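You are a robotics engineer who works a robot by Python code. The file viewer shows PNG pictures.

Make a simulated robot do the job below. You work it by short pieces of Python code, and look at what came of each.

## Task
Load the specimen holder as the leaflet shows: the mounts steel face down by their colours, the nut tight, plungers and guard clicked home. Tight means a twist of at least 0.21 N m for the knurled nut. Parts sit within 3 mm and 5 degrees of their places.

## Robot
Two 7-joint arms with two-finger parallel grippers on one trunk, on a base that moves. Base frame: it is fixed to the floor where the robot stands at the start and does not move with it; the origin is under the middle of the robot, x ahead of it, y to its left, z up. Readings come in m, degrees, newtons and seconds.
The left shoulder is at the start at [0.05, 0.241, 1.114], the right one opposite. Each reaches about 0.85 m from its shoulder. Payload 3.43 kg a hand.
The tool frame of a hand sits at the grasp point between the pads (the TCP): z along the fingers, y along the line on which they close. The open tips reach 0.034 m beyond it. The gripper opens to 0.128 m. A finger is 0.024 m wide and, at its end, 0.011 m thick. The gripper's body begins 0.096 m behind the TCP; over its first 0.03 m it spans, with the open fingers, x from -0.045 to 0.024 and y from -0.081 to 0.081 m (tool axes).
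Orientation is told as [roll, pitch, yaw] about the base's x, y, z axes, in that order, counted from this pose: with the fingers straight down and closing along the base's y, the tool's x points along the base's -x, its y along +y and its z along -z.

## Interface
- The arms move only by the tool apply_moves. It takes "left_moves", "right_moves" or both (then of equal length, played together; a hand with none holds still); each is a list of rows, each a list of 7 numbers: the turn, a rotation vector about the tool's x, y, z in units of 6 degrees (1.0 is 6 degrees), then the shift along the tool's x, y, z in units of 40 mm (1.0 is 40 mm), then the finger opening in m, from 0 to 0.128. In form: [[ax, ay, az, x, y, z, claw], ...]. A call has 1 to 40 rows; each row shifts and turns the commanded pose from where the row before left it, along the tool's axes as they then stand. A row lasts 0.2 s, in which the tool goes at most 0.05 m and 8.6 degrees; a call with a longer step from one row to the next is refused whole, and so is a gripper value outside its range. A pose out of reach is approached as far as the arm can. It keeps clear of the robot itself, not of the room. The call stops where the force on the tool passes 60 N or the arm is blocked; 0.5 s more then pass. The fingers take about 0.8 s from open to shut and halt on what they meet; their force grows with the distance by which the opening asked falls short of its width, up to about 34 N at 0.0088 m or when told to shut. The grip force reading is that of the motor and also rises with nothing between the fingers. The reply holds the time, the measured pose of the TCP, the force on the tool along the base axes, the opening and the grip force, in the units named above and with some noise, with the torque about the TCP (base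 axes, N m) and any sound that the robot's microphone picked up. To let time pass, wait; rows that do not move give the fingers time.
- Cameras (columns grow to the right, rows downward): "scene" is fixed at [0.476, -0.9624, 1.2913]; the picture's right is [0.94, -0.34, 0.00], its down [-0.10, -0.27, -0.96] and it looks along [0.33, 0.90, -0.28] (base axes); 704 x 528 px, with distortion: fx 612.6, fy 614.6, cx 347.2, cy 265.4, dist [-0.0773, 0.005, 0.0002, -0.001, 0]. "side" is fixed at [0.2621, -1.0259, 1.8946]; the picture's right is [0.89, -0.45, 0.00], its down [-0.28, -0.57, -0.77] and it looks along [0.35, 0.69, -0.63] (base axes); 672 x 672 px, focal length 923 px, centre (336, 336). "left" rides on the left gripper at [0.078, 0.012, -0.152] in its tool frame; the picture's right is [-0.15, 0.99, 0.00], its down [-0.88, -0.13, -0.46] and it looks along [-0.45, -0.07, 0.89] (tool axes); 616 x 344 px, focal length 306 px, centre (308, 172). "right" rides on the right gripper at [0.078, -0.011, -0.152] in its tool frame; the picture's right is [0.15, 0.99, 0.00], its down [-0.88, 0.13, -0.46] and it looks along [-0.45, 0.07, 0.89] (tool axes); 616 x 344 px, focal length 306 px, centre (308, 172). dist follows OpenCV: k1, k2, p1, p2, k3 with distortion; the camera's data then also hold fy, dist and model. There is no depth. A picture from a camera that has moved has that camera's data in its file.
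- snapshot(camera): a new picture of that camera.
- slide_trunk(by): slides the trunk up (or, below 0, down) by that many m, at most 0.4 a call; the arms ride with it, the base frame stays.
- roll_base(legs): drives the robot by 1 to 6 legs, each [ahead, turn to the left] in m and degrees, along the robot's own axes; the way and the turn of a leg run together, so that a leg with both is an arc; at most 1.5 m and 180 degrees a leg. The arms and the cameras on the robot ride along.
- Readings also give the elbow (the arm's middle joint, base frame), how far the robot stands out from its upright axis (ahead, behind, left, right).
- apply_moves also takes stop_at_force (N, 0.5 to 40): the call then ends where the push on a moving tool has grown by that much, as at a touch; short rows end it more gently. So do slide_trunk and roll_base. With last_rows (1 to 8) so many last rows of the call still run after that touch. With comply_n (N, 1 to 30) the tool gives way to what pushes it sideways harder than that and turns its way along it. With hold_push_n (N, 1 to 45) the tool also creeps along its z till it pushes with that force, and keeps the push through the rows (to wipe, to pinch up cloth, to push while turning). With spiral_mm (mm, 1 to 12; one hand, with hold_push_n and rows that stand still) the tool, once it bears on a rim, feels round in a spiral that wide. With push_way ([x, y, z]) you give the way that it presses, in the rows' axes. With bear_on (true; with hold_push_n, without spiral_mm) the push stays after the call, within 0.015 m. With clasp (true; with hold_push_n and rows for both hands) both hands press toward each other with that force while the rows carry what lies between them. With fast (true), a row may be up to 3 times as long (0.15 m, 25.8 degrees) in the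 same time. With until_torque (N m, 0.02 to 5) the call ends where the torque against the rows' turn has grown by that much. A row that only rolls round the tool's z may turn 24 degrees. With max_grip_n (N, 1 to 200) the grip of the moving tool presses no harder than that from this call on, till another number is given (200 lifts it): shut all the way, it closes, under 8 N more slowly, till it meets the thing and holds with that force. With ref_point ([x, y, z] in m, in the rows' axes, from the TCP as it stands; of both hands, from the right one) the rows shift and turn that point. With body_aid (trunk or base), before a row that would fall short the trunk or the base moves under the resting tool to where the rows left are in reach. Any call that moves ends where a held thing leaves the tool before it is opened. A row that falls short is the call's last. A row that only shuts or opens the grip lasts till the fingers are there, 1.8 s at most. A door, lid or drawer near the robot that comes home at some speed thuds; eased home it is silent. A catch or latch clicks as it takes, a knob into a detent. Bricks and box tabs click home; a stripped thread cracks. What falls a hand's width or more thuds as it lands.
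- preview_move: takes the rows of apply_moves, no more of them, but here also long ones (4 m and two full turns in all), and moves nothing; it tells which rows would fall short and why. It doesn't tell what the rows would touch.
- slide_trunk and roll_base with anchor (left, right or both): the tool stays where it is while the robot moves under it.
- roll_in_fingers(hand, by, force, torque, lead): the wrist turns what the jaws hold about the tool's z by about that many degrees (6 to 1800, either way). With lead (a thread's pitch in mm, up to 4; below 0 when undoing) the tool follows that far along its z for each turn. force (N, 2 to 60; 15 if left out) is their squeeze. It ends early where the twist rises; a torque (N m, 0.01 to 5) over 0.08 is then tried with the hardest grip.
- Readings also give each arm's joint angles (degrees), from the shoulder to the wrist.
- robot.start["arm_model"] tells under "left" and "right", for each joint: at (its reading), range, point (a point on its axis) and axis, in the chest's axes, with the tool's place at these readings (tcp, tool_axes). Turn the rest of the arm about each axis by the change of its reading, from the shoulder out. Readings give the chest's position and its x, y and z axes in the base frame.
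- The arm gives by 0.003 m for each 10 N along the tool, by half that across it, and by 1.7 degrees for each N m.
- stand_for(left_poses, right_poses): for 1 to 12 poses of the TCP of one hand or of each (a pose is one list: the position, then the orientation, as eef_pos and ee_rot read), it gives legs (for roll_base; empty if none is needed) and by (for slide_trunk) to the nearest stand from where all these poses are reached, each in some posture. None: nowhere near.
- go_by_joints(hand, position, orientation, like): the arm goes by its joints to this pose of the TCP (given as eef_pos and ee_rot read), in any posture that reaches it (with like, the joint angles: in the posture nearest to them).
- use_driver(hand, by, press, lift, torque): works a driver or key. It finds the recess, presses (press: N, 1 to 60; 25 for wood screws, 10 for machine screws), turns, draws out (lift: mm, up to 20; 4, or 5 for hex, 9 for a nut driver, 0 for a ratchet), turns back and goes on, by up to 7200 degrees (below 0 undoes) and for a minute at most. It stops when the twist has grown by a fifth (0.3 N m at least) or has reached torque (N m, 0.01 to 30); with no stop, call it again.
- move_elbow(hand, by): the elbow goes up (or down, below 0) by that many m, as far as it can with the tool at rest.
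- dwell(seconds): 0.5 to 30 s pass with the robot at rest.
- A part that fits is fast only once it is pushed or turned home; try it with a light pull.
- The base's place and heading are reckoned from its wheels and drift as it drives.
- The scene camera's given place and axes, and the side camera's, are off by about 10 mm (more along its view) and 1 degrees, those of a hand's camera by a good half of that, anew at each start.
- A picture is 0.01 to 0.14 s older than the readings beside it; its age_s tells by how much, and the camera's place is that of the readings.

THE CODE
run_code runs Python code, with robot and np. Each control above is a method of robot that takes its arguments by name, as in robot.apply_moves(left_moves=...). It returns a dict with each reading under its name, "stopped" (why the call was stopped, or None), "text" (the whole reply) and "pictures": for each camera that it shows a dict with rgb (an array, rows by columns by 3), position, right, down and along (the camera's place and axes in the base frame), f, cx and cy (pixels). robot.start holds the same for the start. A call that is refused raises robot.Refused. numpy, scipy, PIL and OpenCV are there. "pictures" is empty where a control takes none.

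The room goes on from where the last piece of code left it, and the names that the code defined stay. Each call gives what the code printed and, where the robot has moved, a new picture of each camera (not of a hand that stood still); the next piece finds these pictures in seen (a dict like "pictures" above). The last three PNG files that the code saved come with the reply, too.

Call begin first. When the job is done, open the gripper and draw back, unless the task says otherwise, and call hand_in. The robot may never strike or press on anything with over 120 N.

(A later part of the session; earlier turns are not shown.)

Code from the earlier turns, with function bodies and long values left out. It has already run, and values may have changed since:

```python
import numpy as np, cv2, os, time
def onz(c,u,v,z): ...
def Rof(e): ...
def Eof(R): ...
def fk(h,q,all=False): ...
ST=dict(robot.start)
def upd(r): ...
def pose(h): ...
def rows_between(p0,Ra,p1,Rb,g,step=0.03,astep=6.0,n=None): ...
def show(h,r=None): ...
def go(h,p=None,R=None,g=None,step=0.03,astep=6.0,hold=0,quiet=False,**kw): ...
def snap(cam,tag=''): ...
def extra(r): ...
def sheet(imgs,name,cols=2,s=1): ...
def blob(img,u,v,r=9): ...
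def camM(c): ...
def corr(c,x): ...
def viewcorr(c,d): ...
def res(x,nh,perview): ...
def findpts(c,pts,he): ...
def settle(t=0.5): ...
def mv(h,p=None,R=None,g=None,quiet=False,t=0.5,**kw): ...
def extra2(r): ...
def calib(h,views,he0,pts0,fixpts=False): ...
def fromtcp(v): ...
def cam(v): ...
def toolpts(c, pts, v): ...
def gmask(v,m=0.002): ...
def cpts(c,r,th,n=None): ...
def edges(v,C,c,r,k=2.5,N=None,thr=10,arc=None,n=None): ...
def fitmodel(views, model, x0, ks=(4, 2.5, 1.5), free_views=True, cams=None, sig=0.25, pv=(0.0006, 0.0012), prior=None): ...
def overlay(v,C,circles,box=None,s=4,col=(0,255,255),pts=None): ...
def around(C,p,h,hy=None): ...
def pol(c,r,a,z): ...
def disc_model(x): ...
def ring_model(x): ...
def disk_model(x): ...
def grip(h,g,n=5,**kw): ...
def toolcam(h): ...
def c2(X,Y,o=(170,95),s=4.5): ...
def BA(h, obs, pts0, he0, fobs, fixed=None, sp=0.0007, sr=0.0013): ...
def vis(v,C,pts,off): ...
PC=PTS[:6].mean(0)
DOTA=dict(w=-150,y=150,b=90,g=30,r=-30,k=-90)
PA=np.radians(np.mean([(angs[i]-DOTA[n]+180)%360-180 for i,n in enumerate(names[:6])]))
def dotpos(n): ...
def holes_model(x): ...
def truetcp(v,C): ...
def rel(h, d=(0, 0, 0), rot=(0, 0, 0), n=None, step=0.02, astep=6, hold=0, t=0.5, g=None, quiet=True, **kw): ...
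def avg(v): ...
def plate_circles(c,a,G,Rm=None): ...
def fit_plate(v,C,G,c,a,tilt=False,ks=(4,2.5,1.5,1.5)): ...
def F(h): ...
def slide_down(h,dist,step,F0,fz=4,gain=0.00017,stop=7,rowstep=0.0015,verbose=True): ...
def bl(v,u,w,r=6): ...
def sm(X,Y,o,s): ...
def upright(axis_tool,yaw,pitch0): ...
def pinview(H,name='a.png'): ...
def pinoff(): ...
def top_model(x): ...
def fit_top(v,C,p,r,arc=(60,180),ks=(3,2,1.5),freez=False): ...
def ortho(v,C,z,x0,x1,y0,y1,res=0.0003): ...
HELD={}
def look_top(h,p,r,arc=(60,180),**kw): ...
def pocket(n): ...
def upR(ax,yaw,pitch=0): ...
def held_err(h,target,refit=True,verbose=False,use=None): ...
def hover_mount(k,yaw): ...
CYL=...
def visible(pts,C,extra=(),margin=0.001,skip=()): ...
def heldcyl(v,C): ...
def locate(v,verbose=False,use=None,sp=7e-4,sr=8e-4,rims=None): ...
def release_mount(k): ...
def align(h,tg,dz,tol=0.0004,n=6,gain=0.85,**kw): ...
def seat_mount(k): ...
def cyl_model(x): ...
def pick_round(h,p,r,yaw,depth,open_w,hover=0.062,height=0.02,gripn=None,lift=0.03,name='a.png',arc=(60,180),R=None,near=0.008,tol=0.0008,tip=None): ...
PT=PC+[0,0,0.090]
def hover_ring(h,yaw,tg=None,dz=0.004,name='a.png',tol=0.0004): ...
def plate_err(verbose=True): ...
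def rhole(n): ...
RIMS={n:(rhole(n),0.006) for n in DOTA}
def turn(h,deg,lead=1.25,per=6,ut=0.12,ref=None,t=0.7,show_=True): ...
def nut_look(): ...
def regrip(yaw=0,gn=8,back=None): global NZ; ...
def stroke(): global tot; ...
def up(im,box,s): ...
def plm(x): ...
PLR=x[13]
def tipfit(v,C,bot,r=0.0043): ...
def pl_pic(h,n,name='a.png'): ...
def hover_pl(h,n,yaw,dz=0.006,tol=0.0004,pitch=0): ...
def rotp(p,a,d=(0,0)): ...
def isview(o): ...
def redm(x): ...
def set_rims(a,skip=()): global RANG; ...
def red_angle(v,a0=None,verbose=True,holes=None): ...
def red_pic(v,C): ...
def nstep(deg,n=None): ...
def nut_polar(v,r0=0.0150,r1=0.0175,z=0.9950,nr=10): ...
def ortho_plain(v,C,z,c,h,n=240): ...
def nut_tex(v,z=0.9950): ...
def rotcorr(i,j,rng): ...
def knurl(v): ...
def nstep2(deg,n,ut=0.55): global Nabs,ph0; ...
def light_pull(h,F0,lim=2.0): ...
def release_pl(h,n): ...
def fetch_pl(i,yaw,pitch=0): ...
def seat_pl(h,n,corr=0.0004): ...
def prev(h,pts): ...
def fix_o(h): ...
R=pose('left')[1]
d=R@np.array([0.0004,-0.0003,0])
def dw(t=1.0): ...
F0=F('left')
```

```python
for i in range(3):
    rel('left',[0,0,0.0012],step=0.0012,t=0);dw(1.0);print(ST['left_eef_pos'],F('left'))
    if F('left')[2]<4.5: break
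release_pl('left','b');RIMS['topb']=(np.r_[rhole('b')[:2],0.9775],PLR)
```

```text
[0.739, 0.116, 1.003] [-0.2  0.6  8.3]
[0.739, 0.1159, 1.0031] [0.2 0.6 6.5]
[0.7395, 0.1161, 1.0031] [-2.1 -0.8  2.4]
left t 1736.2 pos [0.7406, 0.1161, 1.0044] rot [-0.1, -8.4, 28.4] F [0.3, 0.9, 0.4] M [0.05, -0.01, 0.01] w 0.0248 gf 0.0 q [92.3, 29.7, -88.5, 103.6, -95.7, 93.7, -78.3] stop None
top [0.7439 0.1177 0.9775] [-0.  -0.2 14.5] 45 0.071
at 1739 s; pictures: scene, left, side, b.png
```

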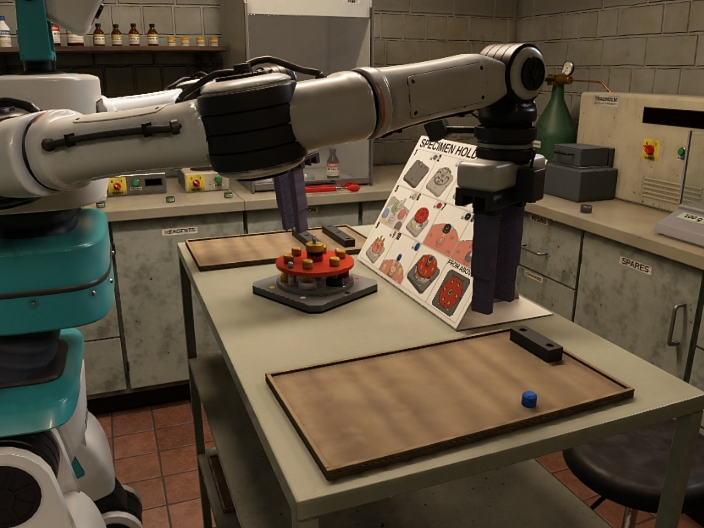

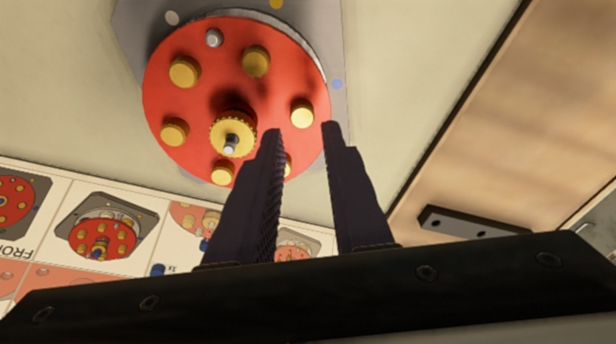

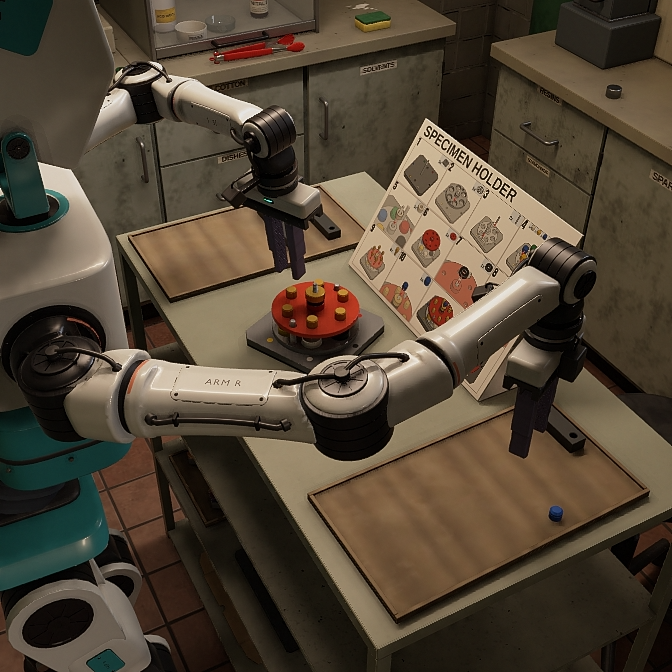

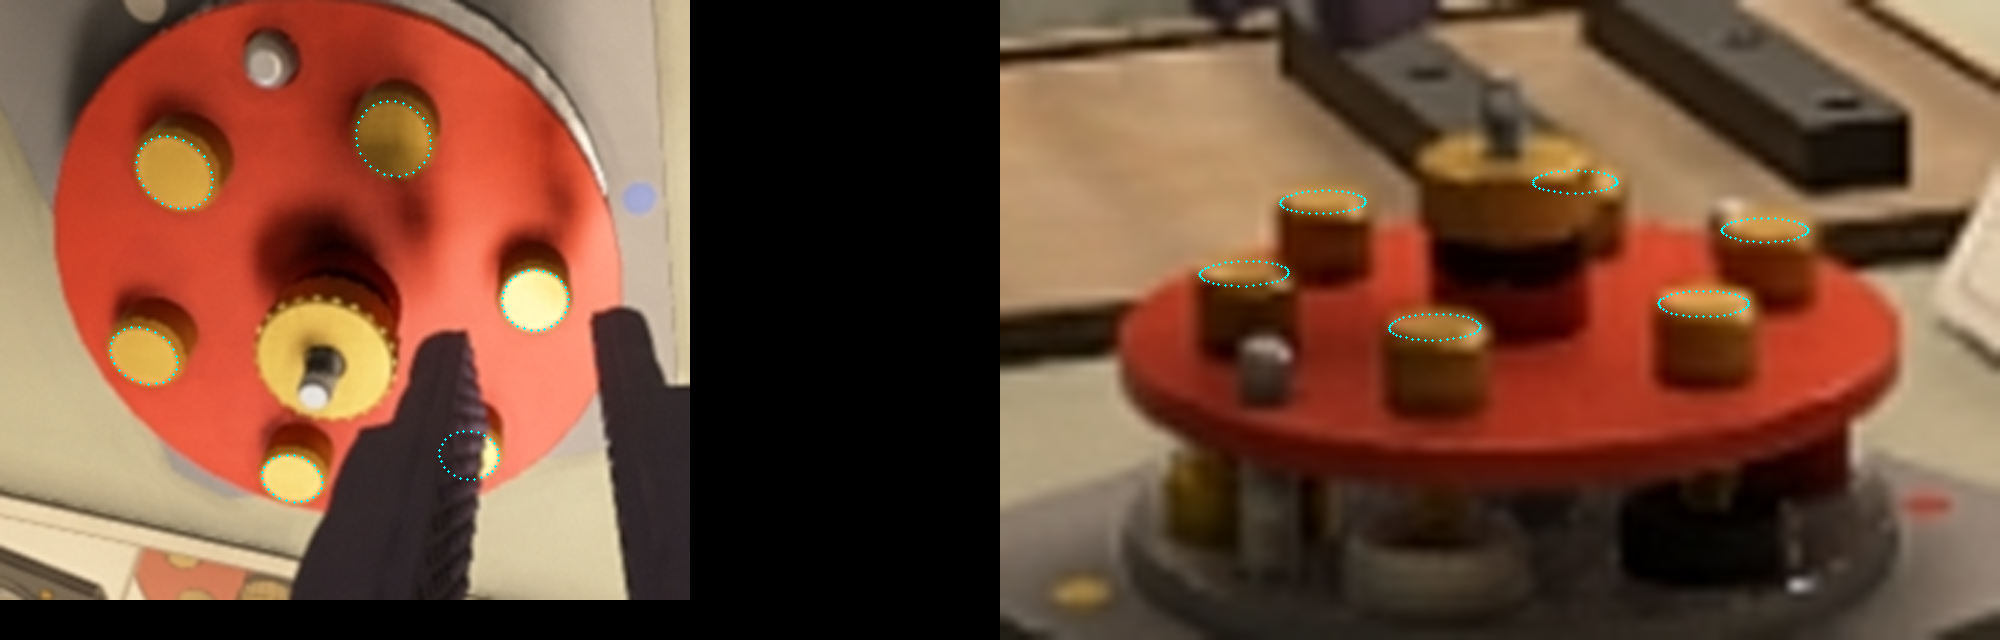

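```python
p=rhole('b');mv('left',[p[0],p[1],1.06],[0,0,60],g=0.0,quiet=True)
for k in 'bgrkwy':
    p=rhole(k);mv('left',[p[0],p[1],1.026],[0,0,60],quiet=True,step=0.012)
    dw(1.0);F0=F('left')
    r=rel('left',[0,0,-0.016],step=0.001,stop_at_force=5,t=0);dw(1.0);f=F('left')-F0;z1=ST['left_eef_pos'][2]
    for i in range(4):
        if f[2]>6.5: break
        rel('left',[0,0,-0.001],step=0.0005,t=0);dw(1.0);f=F('left')-F0
    print(k,'z',z1,ST['left_eef_pos'][2],'F',np.round(f,1))
    rel('left',[0,0,0.014],step=0.004,t=0)
rel('left',[0,0,0.06],step=0.015)
mv('left',[0.68,0.38,1.10],[0,0,30],g=0.06)
```

```text
b z 1.0136 1.0136 F [0.5 0.6 7.5]
   >> stopped in row 17 (left hand): the force on the tool changed by as much as was asked; the commanded pose now lies on the row's line, as far along as the tool got
g z 1.0143 1.0142 F [0.  0.9 8.2]
r z 1.0133 1.0132 F [ 2.7 -0.2  7.6]
   >> stopped in row 17 (left hand): the force on the tool changed by as much as was asked; the commanded pose now lies on the row's line, as far along as the tool got
k z 1.0144 1.0132 F [0.8 1.3 7.8]
   >> stopped in row 17 (left hand): the force on the tool changed by as much as was asked; the commanded pose now lies on the row's line, as far along as the tool got
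w z 1.0127 1.0125 F [0.2 1.2 7.6]
   >> stopped in row 17 (left hand): the force on the tool changed by as much as was asked; the commanded pose now lies on the row's line, as far along as the tool got
y z 1.0145 1.0144 F [-0.1  1.2  7.9]
left t 1825.6 pos [0.6811, 0.378, 1.1011] rot [0.4, 0.2, 30.0] F [0.6, 0.2, 0.4] M [0.01, -0.02, 0.0] w 0.0594 gf 0.1 q [96.3, 71.5, -76.6, 107.2, -82.0, 108.3, -113.0] stop None
at 1826 s; pictures: scene, left, side
```

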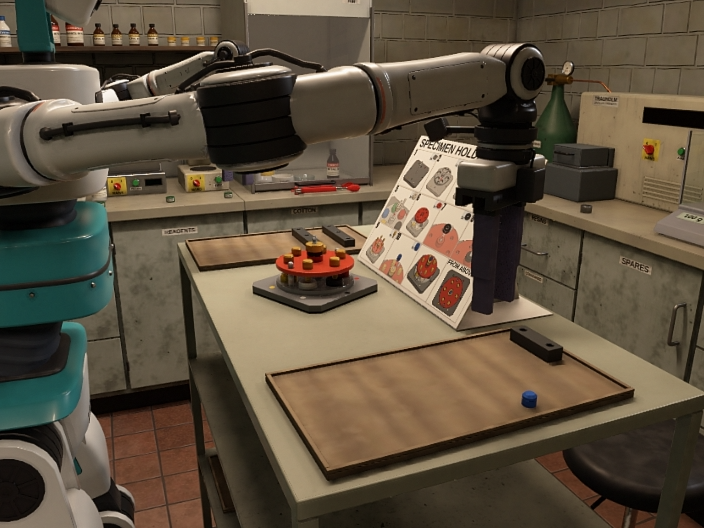

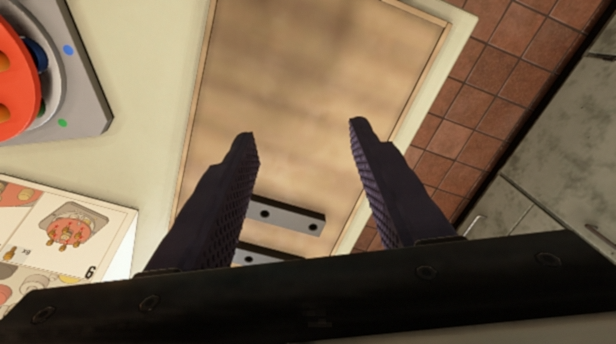

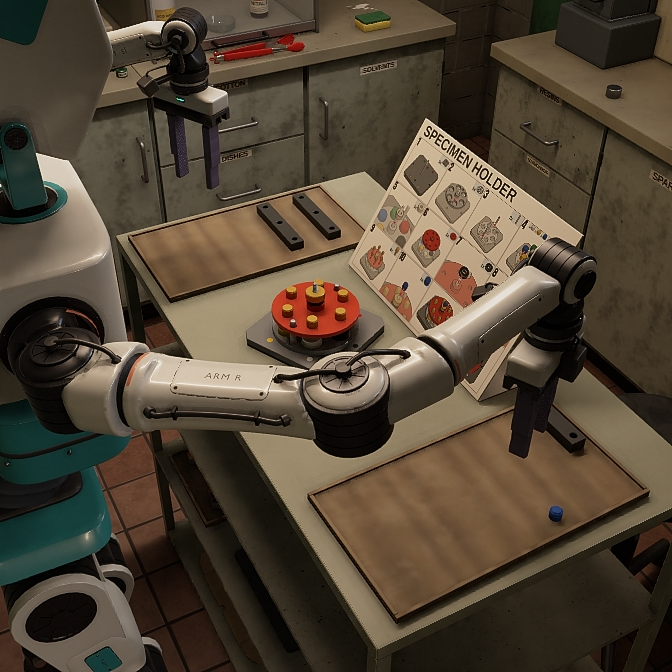

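```python
GP=np.array([0.8908,-0.4279,0.9295]);GV=[]
for p,yaw in [([0.87,-0.42,1.0],-50),([0.875,-0.425,0.995],-87),([0.87,-0.42,1.0],-130),([0.86,-0.415,1.0],-175)]:
    mv('right',p,[0,0,yaw],g=0.07);GV.append(snap('right'))
def gm(x): return [(x[:3],x[3],(0,180)),((x[0],x[1],0.9112),x[4],(0,60))]
x,Cs,info=fitmodel(GV,gm,np.r_[GP,0.0078,0.0088],ks=(3,2,1.5));print(x,info['n'],info['med'])
GX=x
ims=[overlay(v,C,[],around(C,GP-[0,0,0.008],25),9) for v,C in zip(GV,Cs)]+[overlay(v,C,[(x[:3],x[3],None),((x[0],x[1],0.9112),x[4],None)],around(C,GP-[0,0,0.008],25),9) for v,C in zip(GV,Cs)]
s=snap('scene');Cs_=cam(s);sd=snap('side');Cd=cam(sd);cs=[(x[:3],x[3],None),((x[0],x[1],0.9112),x[4],None)]
ims+=[overlay(s,Cs_,cs,around(Cs_,GP-[0,0,0.008],16),14),overlay(sd,Cd,cs,around(Cd,GP-[0,0,0.008],16),14)]
sheet(ims,'a.png',4)
```

```text
right t 1827.1 pos [0.8692, -0.4187, 1.0018] rot [-0.2, -0.3, -49.8] F [0.8, -0.3, 0.4] M [0.02, 0.03, -0.01] w 0.0697 gf 0.0 q [92.1, 43.7, -91.6, 51.0, -89.0, 90.8, -122.6] stop None
right t 1829.4 pos [0.8752, -0.4254, 0.9942] rot [-0.3, 0.5, -87.2] F [-0.1, -0.6, 0.2] M [-0.01, 0.02, 0.01] w 0.0697 gf 0.0 q [91.0, 41.6, -91.1, 45.2, -88.7, 90.5, -89.0] stop None
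right t 1831.8 pos [0.8706, -0.4204, 0.9983] rot [0.1, 0.1, -130.1] F [-0.2, 0.4, -0.8] M [-0.02, 0.03, -0.03] w 0.0697 gf 0.1 q [91.3, 43.4, -90.6, 49.9, -89.4, 90.6, -43.1] stop None
right t 1834.2 pos [0.8601, -0.4156, 0.9996] rot [0.4, 0.2, -174.8] F [-0.6, -0.1, 0.1] M [0.01, 0.02, 0.02] w 0.0697 gf 0.0 q [91.3, 46.1, -90.1, 56.0, -90.1, 91.1, 5.0] stop None
[ 0.8909 -0.4295  0.924   0.0088  0.0087] 229 0.11
at 1834 s; pictures: scene, right, side, a.png
```

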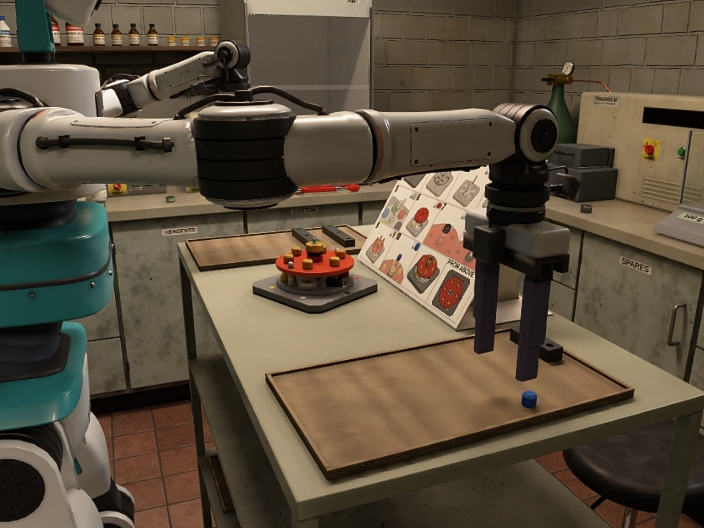

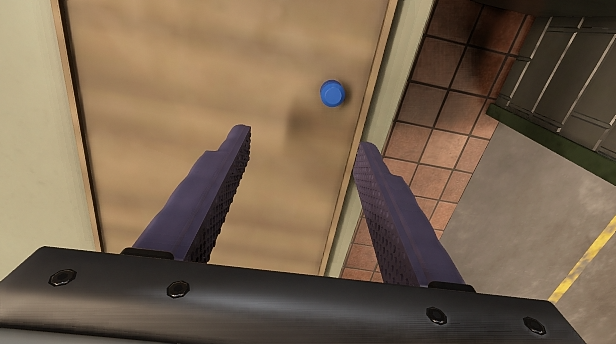

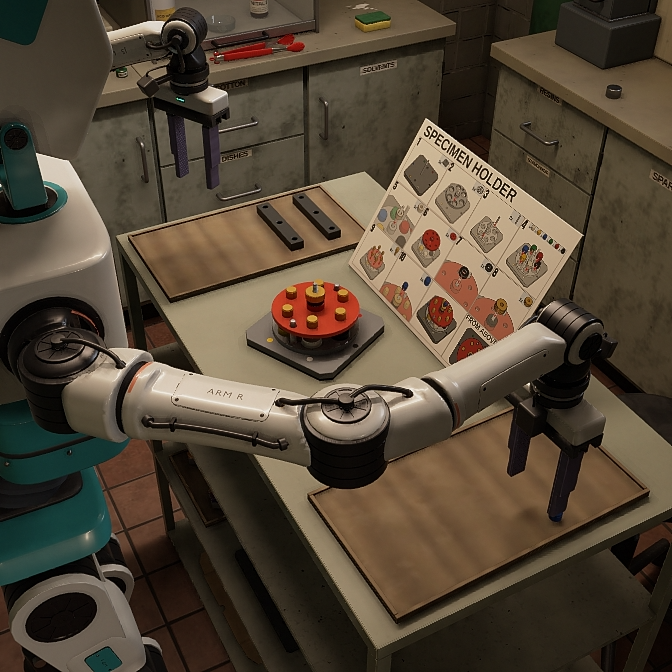

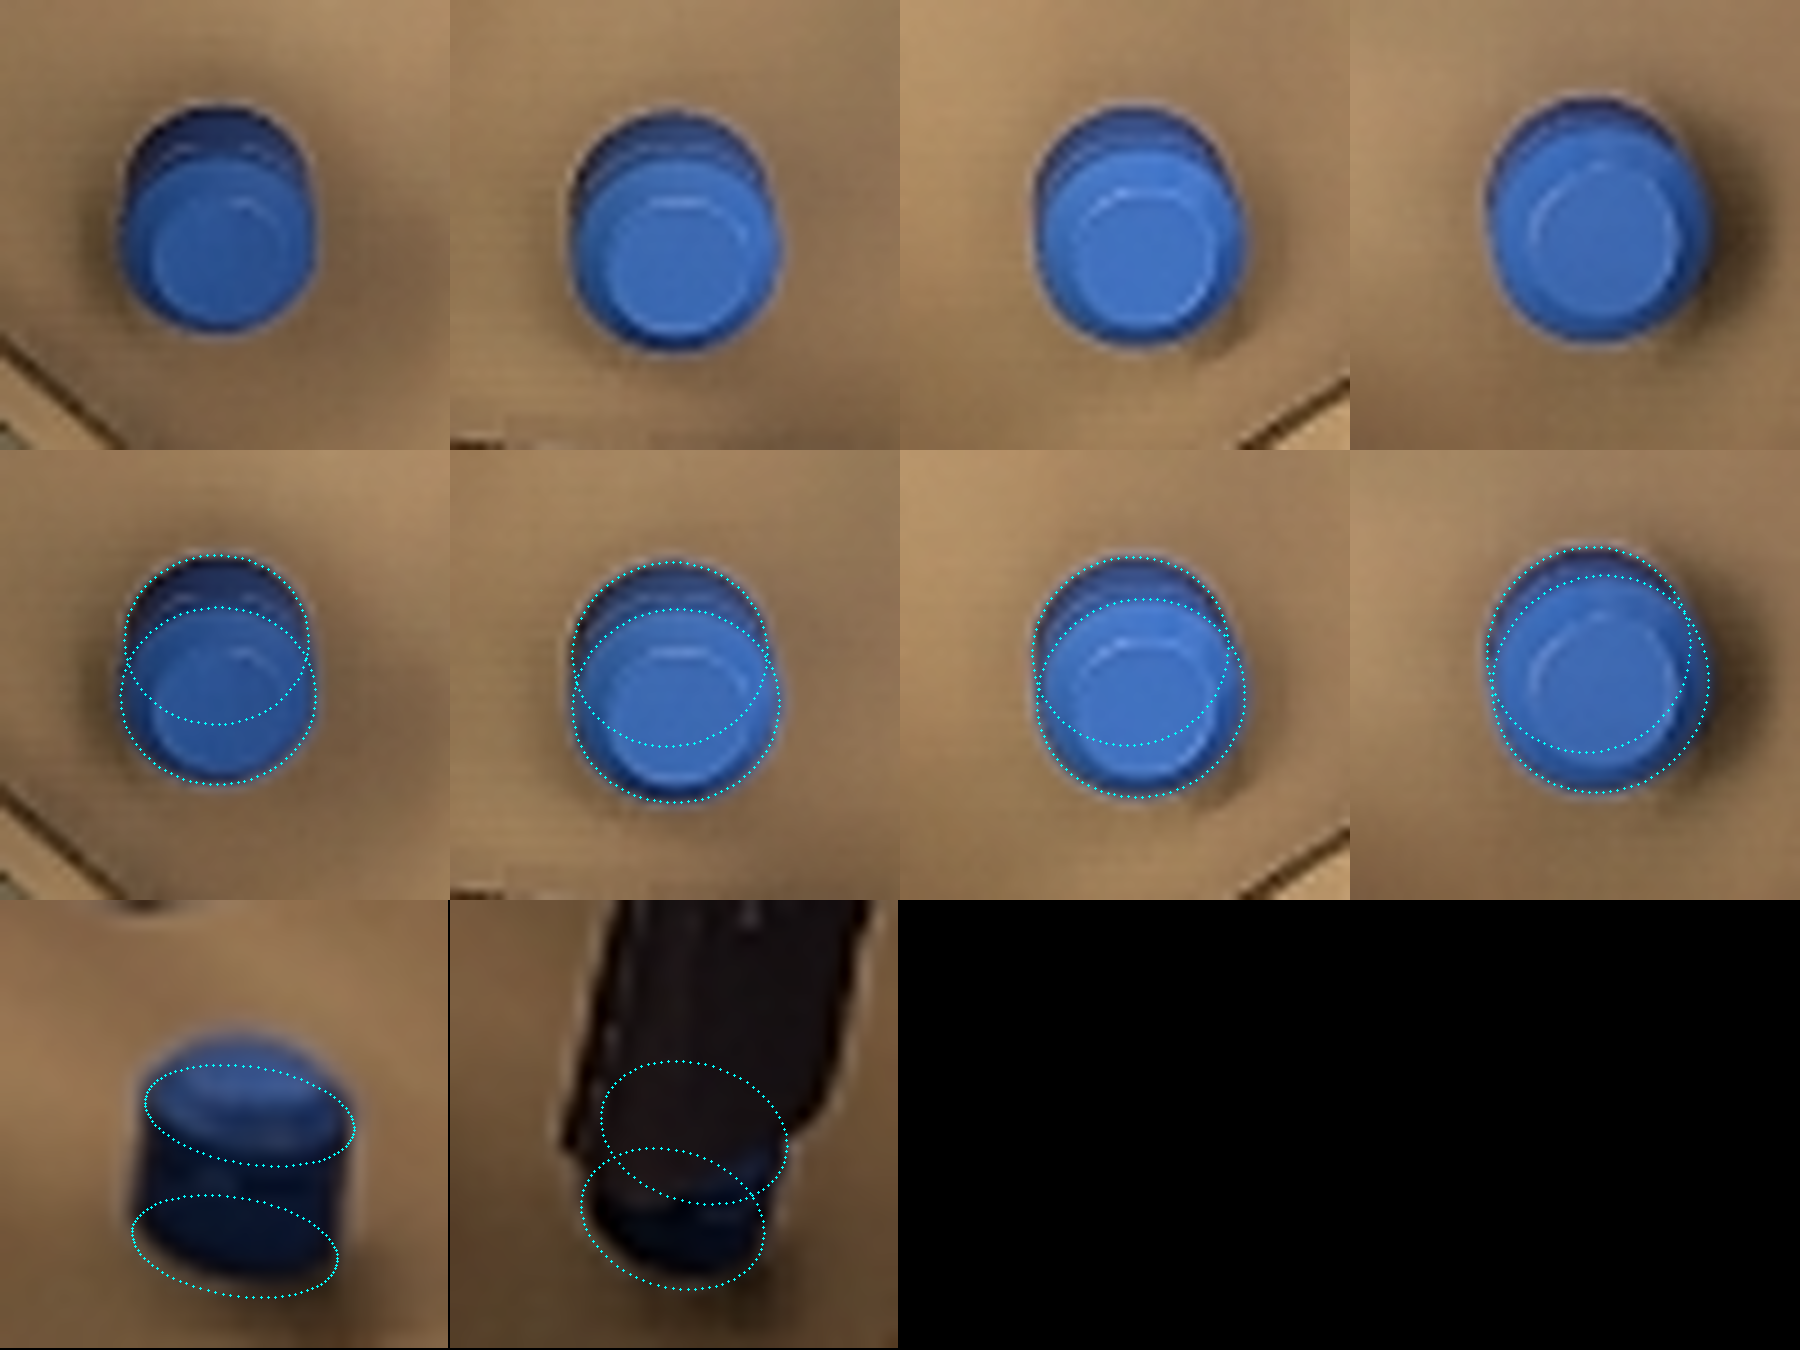

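```python
mv('right',[0.875,-0.425,1.0],[0,0,-87.3],g=0.032,quiet=True)
H=pick_round('right',[GX[0],GX[1],0.9245],0.0088,-87.3,0.009,0.032,height=0.013,arc=(0,180),lift=0.03,hover=0.066)
print(H)
```

```text
hover [ 0.8907 -0.4301  0.9245] 0.105 [  0.1  -1.  -39.3]
near [ 0.8909 -0.4301  0.9245] 0.118 [ -0.5  -0.3 -18. ]
down [ 0.8906 -0.4295  0.9245] 0.136 [ 0.4 -0.7  0.6]
right t 1846.8 pos [0.8902, -0.4288, 0.9507] rot [0.1, -0.2, -87.0] F [0.1, 0.7, -0.4] M [-0.02, 0.0, -0.04] w 0.0169 gf 34.2 q [85.8, 36.4, -89.0, 35.6, -90.9, 86.3, -93.4] stop None
gripped [ 0.8904 -0.4296  0.9245] 0.125 [-0.7  0.1 26.4]
right t 1849.3 pos [0.892, -0.4313, 0.9808] rot [0.1, -0.2, -87.0] F [-0.1, 0.1, -0.3] M [0.0, -0.01, -0.01] w 0.0169 gf 34.0 q [88.8, 36.7, -88.9, 35.8, -91.1, 89.4, -93.5] stop None
lifted 0.189 [-0.9  0.1 26.4]
{'o': array([-0.0009,  0.0001,  0.0264]), 'ax': array([ 0.0029, -0.0011,  1.    ]), 'r': 0.0088, 'height': 0.013}
at 1849 s; pictures: scene, right, side, a.png
```

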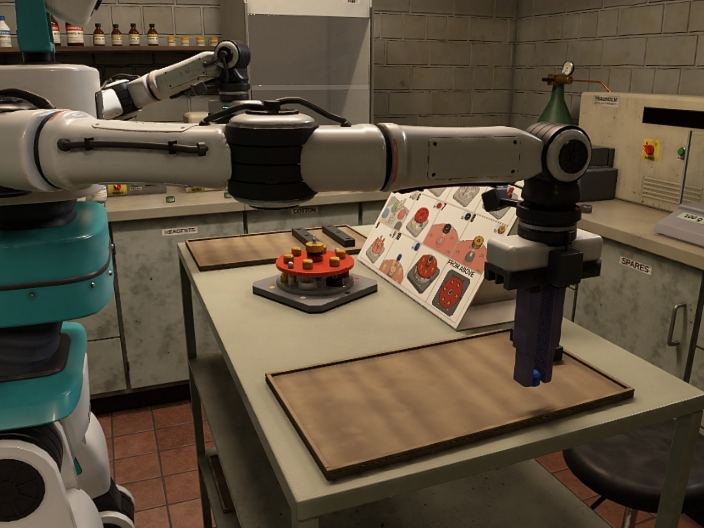

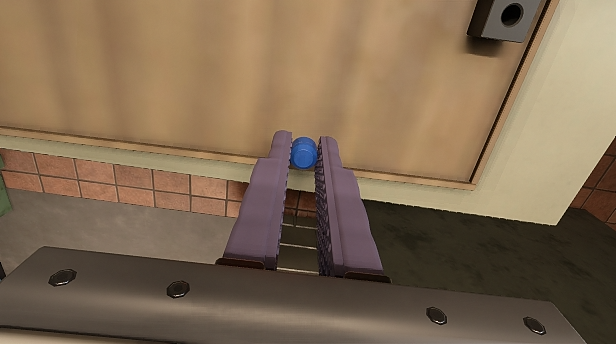

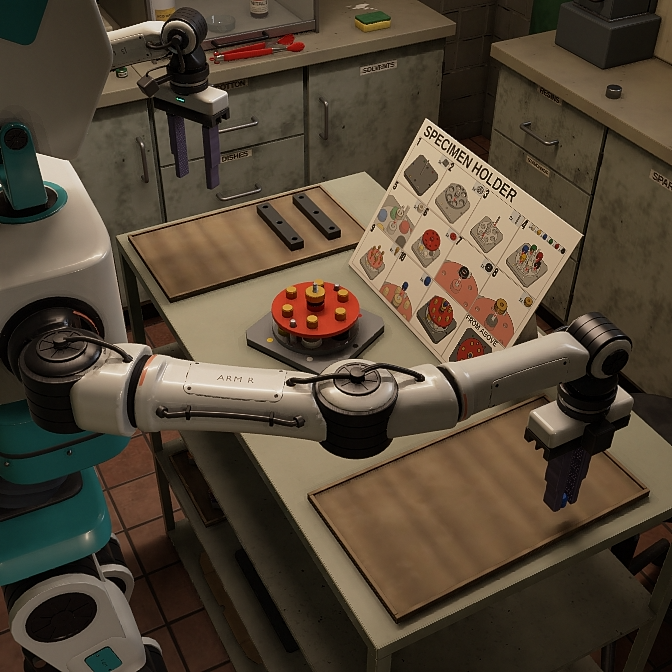

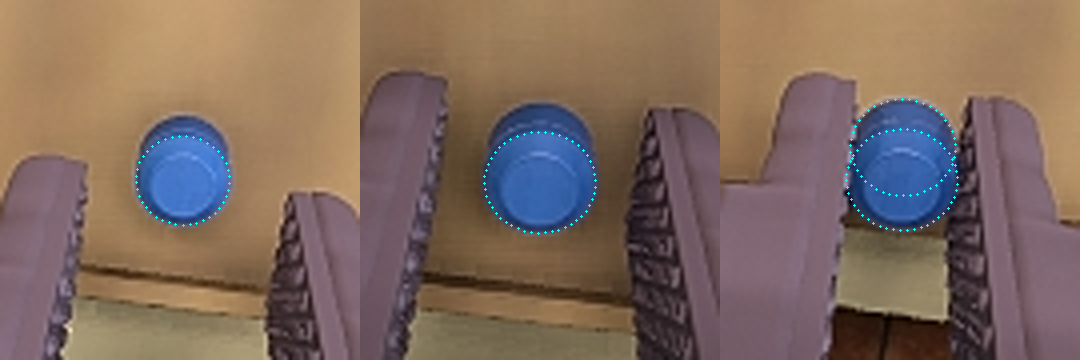

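```python
e=hover_ring('right',-100,dz=0.004)
```

```text
dots 6 target-bottom mm [  1.45   1.66 -13.89] refit shift [ 0.41 -0.03 -0.  ] axis [ 0.0014 -0.0014 -1.    ]
dots 6 target-bottom mm [-0.52 -0.06 -5.14] refit shift [ 0.41  0.   -0.  ] axis [ 0.0008 -0.0018 -1.    ]
dots 6 target-bottom mm [-0.54 -0.13 -4.2 ] refit shift [ 0.39  0.03 -0.  ] axis [ 0.0009 -0.0015 -1.    ]
dots 6 target-bottom mm [ 0.5   0.53 -3.48] refit shift [ 0.41 -0.01 -0.  ] axis [ 0.0016 -0.0015 -1.    ]
dots 6 target-bottom mm [-0.45  0.72 -4.13] refit shift [ 0.38  0.   -0.  ] axis [ 0.0009 -0.0012 -1.    ]
dots 6 target-bottom mm [ 0.03 -0.25 -3.34] refit shift [ 0.41 -0.   -0.  ] axis [ 0.0013 -0.0015 -1.    ]
  locate [('b', 22), ('g', 22), ('rimtopr', 39), ('rimtopy', 39), ('rimtopg', 45), ('rimtopb', 45)] shift [ 0.3   0.08 -1.01] med 0.25
dots 6 target-bottom mm [ 0.03 -0.25 -3.34] refit shift [ 0.41 -0.   -0.  ] axis [ 0.0012 -0.0015 -1.    ]
right t 1866.3 pos [0.7678, 0.0758, 1.053] rot [0.1, -0.3, -100.3] F [-0.1, 0.1, -0.3] M [-0.01, 0.0, 0.01] w 0.0169 gf 34.2 q [98.8, -4.4, -90.7, 62.5, -81.8, 93.0, -12.4] stop None
at 1866 s; pictures: scene, right, side, a.png
```

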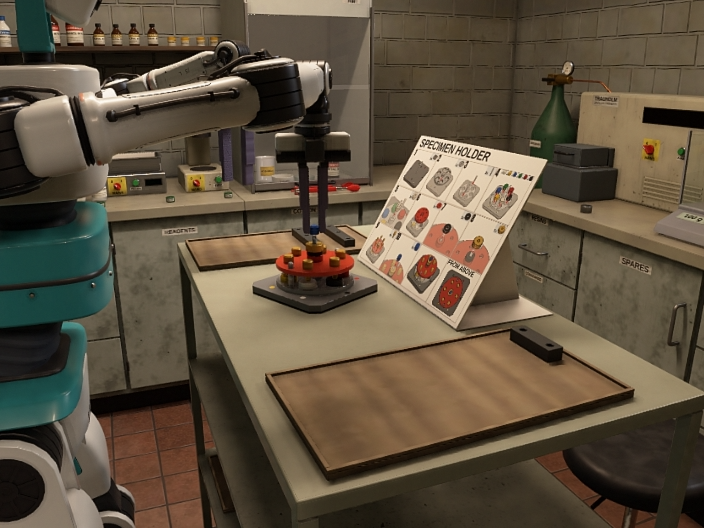

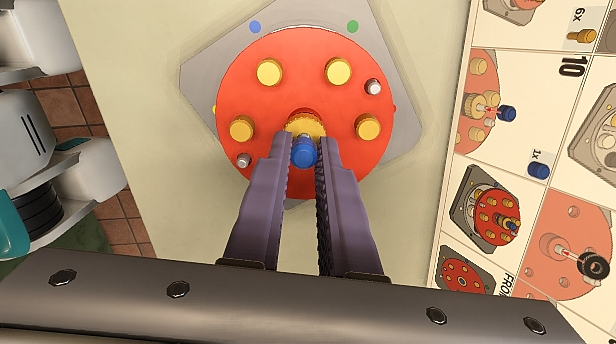

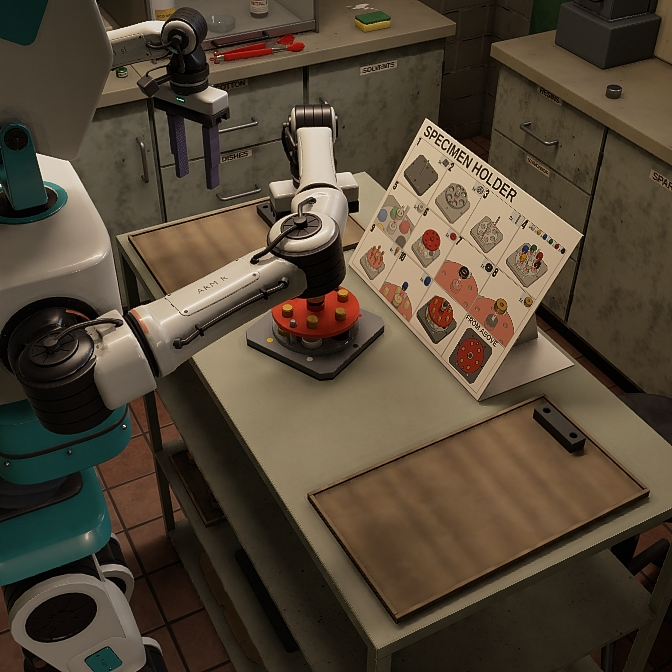

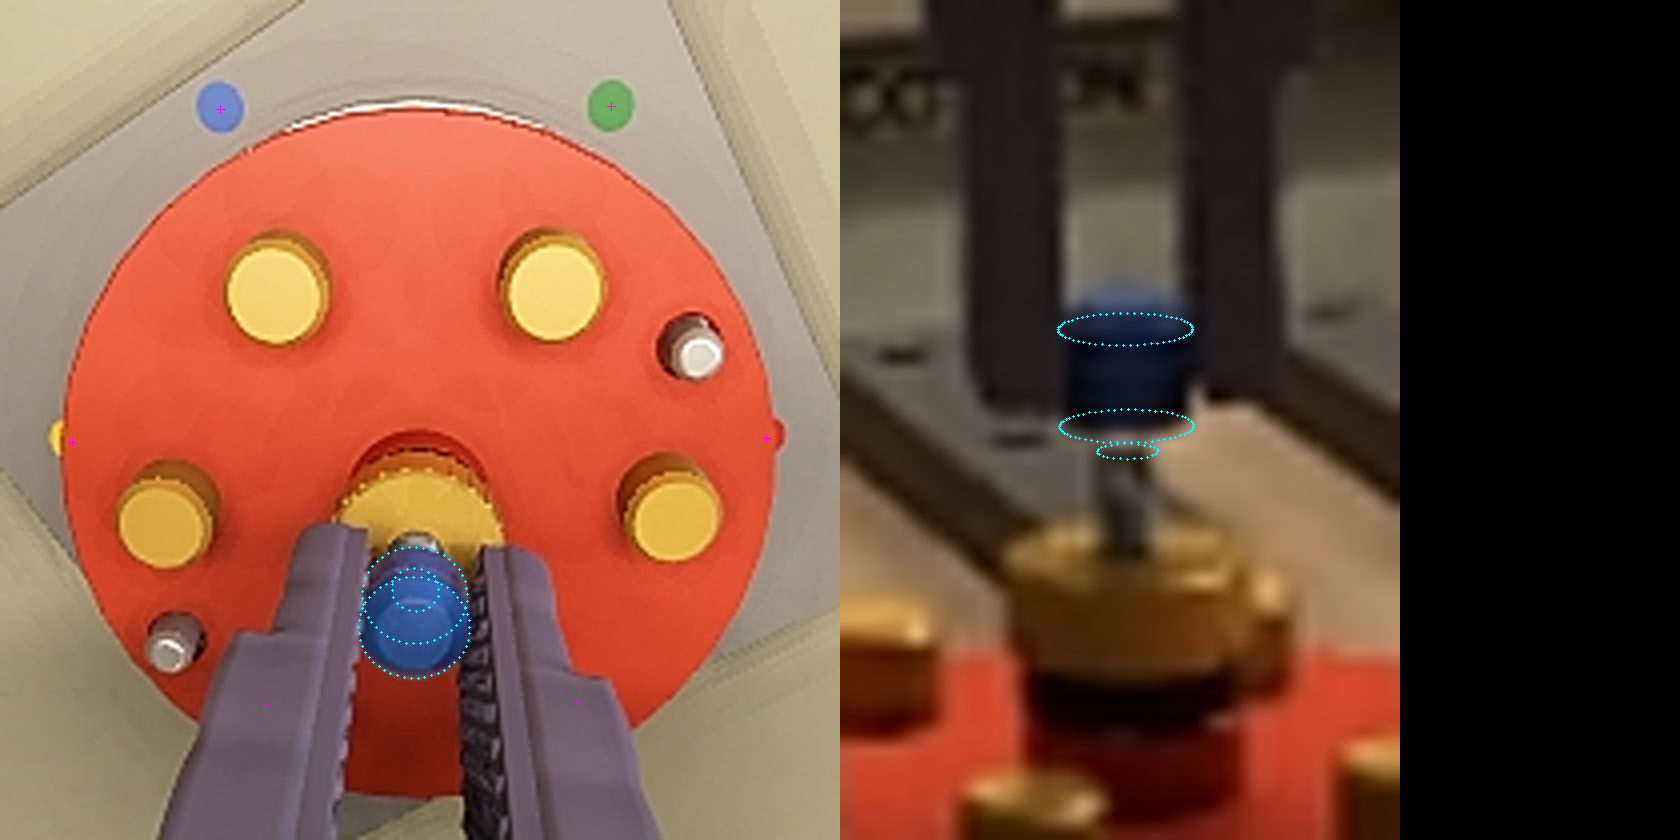

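```python
h='right'
rel(h,[0,-0.0005,-0.0015],step=0.001,t=0);dw(2.0);F0=F(h);z0=ST[h+'_eef_pos'][2];snapped=False;print(F0,z0)
for i in range(16):
    f=F(h)-F0;lat=np.where(np.abs(f[:2])>1.3,f[:2]*0.00017,0)
    r=rel(h,[lat[0],lat[1],-0.002],step=0.001,stop_at_force=7,t=0);r2=dw(1.0);f=F(h)-F0
    snapped|=('heard' in r['text'] or 'heard' in r2['text']);dn=z0-ST[h+'_eef_pos'][2]
    print(round(dn*1000,1),ST[h+'_eef_pos'],np.round(f,1),ST[h+'_grip_width'])
    if f[2]>(6 if snapped else 4 if dn<0.008 else 9) or r['stopped']: break
print('snapped',snapped)
v,C,e,top,bot,tR=held_err(h,PT,verbose=True)
cs=[(top,0.0088,None),(bot,0.0088,None)];s=snap('scene');Cs=cam(s)
sheet([overlay(v,C,cs,(240,80,370,210),6),overlay(s,Cs,[],around(Cs,bot,20,30),14)],'a.png',2)
```

```text
[0.7 0.3 0.2] 1.0521
2.7 [0.7677, 0.0741, 1.0494] [-0.9  0.5 -0.3] 0.0169
5.4 [0.7673, 0.0739, 1.0467] [-0.4  0.4  0.1] 0.0169
7.1 [0.7676, 0.0741, 1.045] [-0.6 -0.7  0.1] 0.0169
8.8 [0.7683, 0.0748, 1.0433] [-0.2 -0.2 -0.4] 0.0169
11.2 [0.7674, 0.0751, 1.0409] [-0.8 -1.  -0.5] 0.0169
   >> heard: snap
12.7 [0.7678, 0.0743, 1.0394] [-1.1 -1.5  5. ] 0.0169
12.8 [0.7678, 0.0743, 1.0393] [-0.8 -1.7  8.2] 0.0169
snapped True
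  locate [('b', 23), ('g', 23), ('rimtopr', 40), ('rimtopy', 44), ('rimtopg', 47), ('rimtopb', 47)] shift [-0.17  1.   -0.23] med 0.27
dots 6 target-bottom mm [ 0.14 -0.08  9.65] refit shift [ 0.37 -0.08  0.  ] axis [ 0.0032  0.0035 -1.    ]
at 1883 s; pictures: scene, right, side, a.png
```

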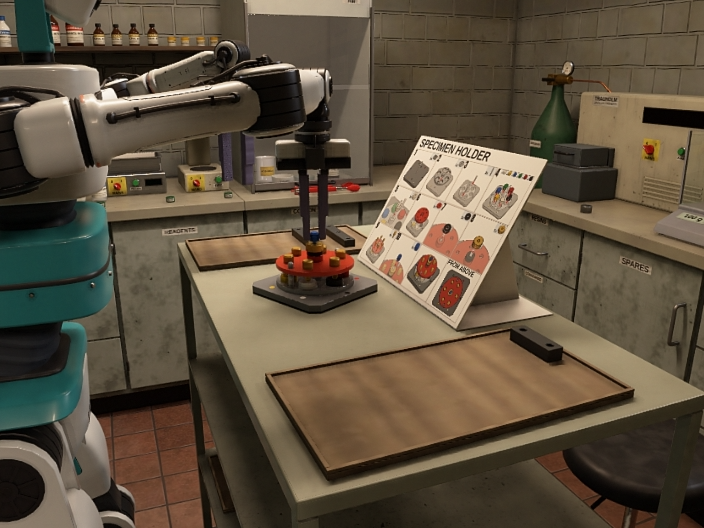

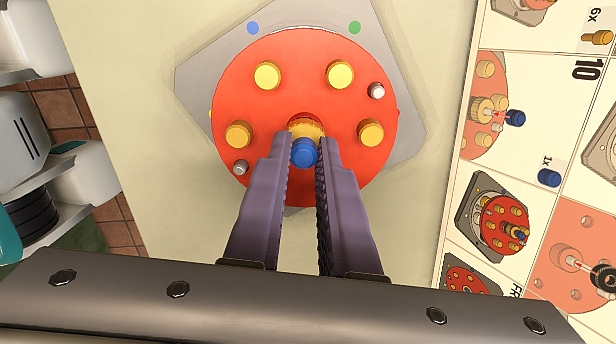

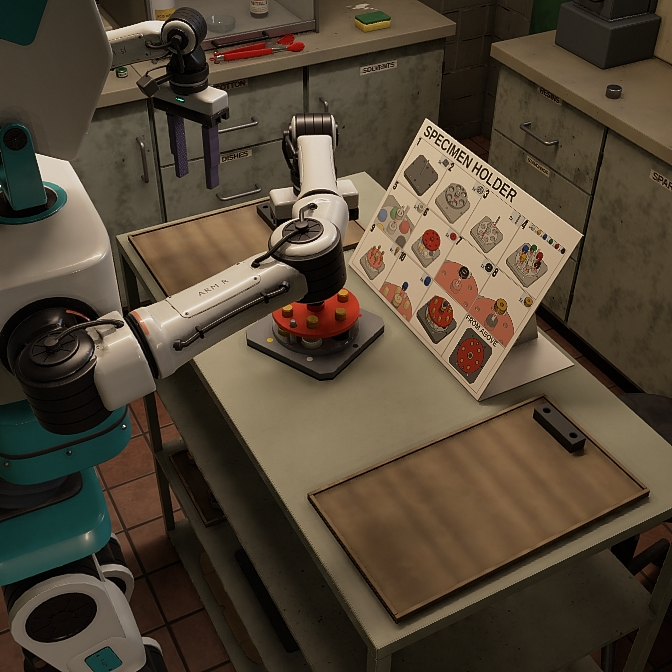

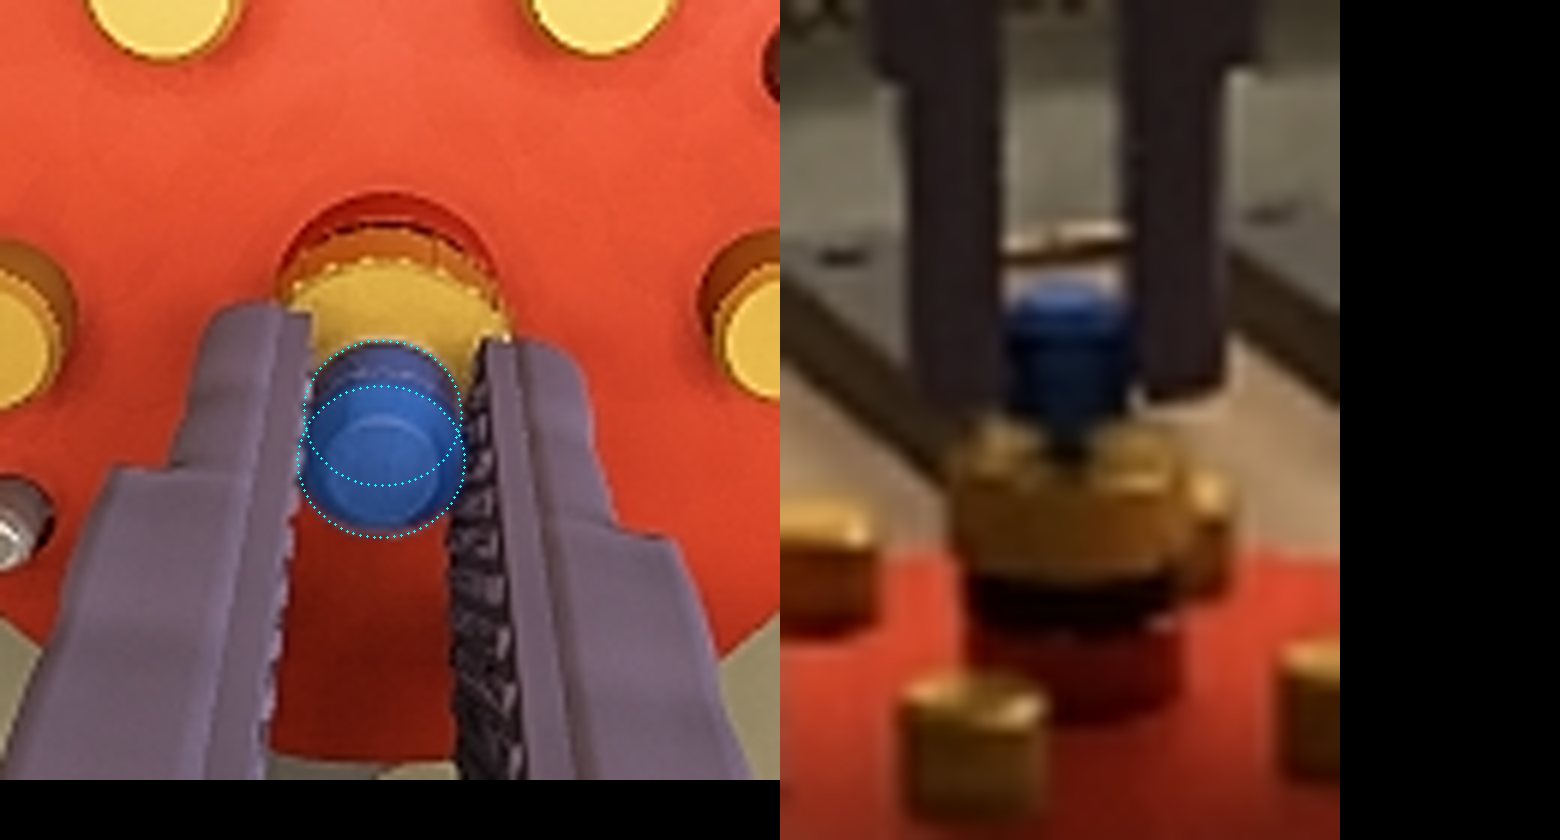

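```python
for i in range(3):
    rel(h,[0,0,-0.001],step=0.0005,t=0);dw(1.0);print(ST[h+'_eef_pos'],np.round(F(h)-F0,1))
    if (F(h)-F0)[2]>12: break
for i in range(6):
    rel(h,[0,0,0.001],step=0.001,t=0);dw(1.0);f=F(h)-F0;print(ST[h+'_eef_pos'],np.round(f,1))
    if f[2]<5: break
grip(h,0.03);HELD.pop(h,None)
r=rel(h,[0,0,0.035],step=0.006,stop_at_force=4)
CYL['guard']=(PC[:2].copy(),0.009,1.0,1.017)
FVW=[]
for yaw in (-100,-40,20,80):
    mv(h,[PC[0],PC[1],1.085],[0,0,yaw],g=0.10,quiet=True);FVW.append(snap(h))
FC=[locate(v,rims={})[0] for v in FVW]
# plunger tops, guard and pins, measured against the base's dots
def fm(x): return [(np.r_[pol(PC,0.0498,PA+np.radians(DOTA[k]),0)[:2]+x[3*i:3*i+2],x[3*i+2]],PLR,(0,180)) for i,k in enumerate(DOTA)]
x,Cs,info=fitmodel(FVW,fm,np.tile([0,0,0.9775],6),ks=(2.5,1.5),free_views=False,cams=FC)
for i,k in enumerate(DOTA): print(k,'off mm',np.round(x[3*i:3*i+2]*1000,2),'top',round(x[3*i+2],4))
xg,_,ig=fitmodel(FVW,lambda x:[(x[:3],0.0088,(0,180))],np.r_[PC[:2],1.0135],ks=(2,1.5),free_views=False,cams=FC);print('guard',np.round((xg[:2]-PC[:2])*1000,2),xg[2],ig['med'])
for j in (0,np.pi):
    p=pol(PC,0.0605,PA+j,0.9726);xp,_,ip=fitmodel(FVW,lambda x:[(x[:3],0.003,(0,180))],p,ks=(2,1.5),free_views=False,cams=FC);print('pin',np.round((xp-p)*1000,2),ip['med'])
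print('knurl',knurl(FVW[0]))
sheet([red_pic(v,C) for v,C in zip(FVW,FC)],'a.png',2)
```

```text
[0.7679, 0.0744, 1.0393] [-0.9 -1.4 11. ]
[0.7679, 0.0744, 1.0393] [-0.2  0.4  9.3]
[0.7679, 0.0744, 1.0393] [-0.7 -0.8 11.5]
[0.7679, 0.0744, 1.0393] [-0.4 -1.4 13.1]
[0.7679, 0.0744, 1.0393] [-0.1  0.   9.6]
[0.7679, 0.0745, 1.0393] [-1.2 -3.4  8.1]
[0.7679, 0.0745, 1.0392] [-1.2 -3.4  4.9]
right t 1895.2 pos [0.7693, 0.0756, 1.0414] rot [0.1, -0.3, -99.6] F [0.1, -1.0, 0.0] M [0.01, 0.01, -0.02] w 0.0298 gf 0.0 q [97.7, -4.7, -91.4, 62.3, -82.4, 92.1, -13.0] stop None
   >> right hand out of reach, approached as far as the arm can: row 8 (row 8: joint 7 at its end (1 is at the shoulder); short by 0.0 m and 4.0 degrees)
w off mm [ 0.61 -0.47] top 0.9785
y off mm [ 0.32 -0.58] top 0.9782
b off mm [ 0.15 -0.44] top 0.978
g off mm [ 0.16 -0.21] top 0.9782
r off mm [ 0.37 -0.09] top 0.9783
k off mm [ 0.61 -0.22] top 0.9784
guard [0.04 0.05] 1.0144166285713692 0.192
pin [ 0.01 -0.35  2.  ] 0.462
pin [-0.09  0.15 -0.69] 0.294
knurl (np.float64(4.5), np.float64(15.0))
at 1907 s; pictures: scene, right, side, a.png
```

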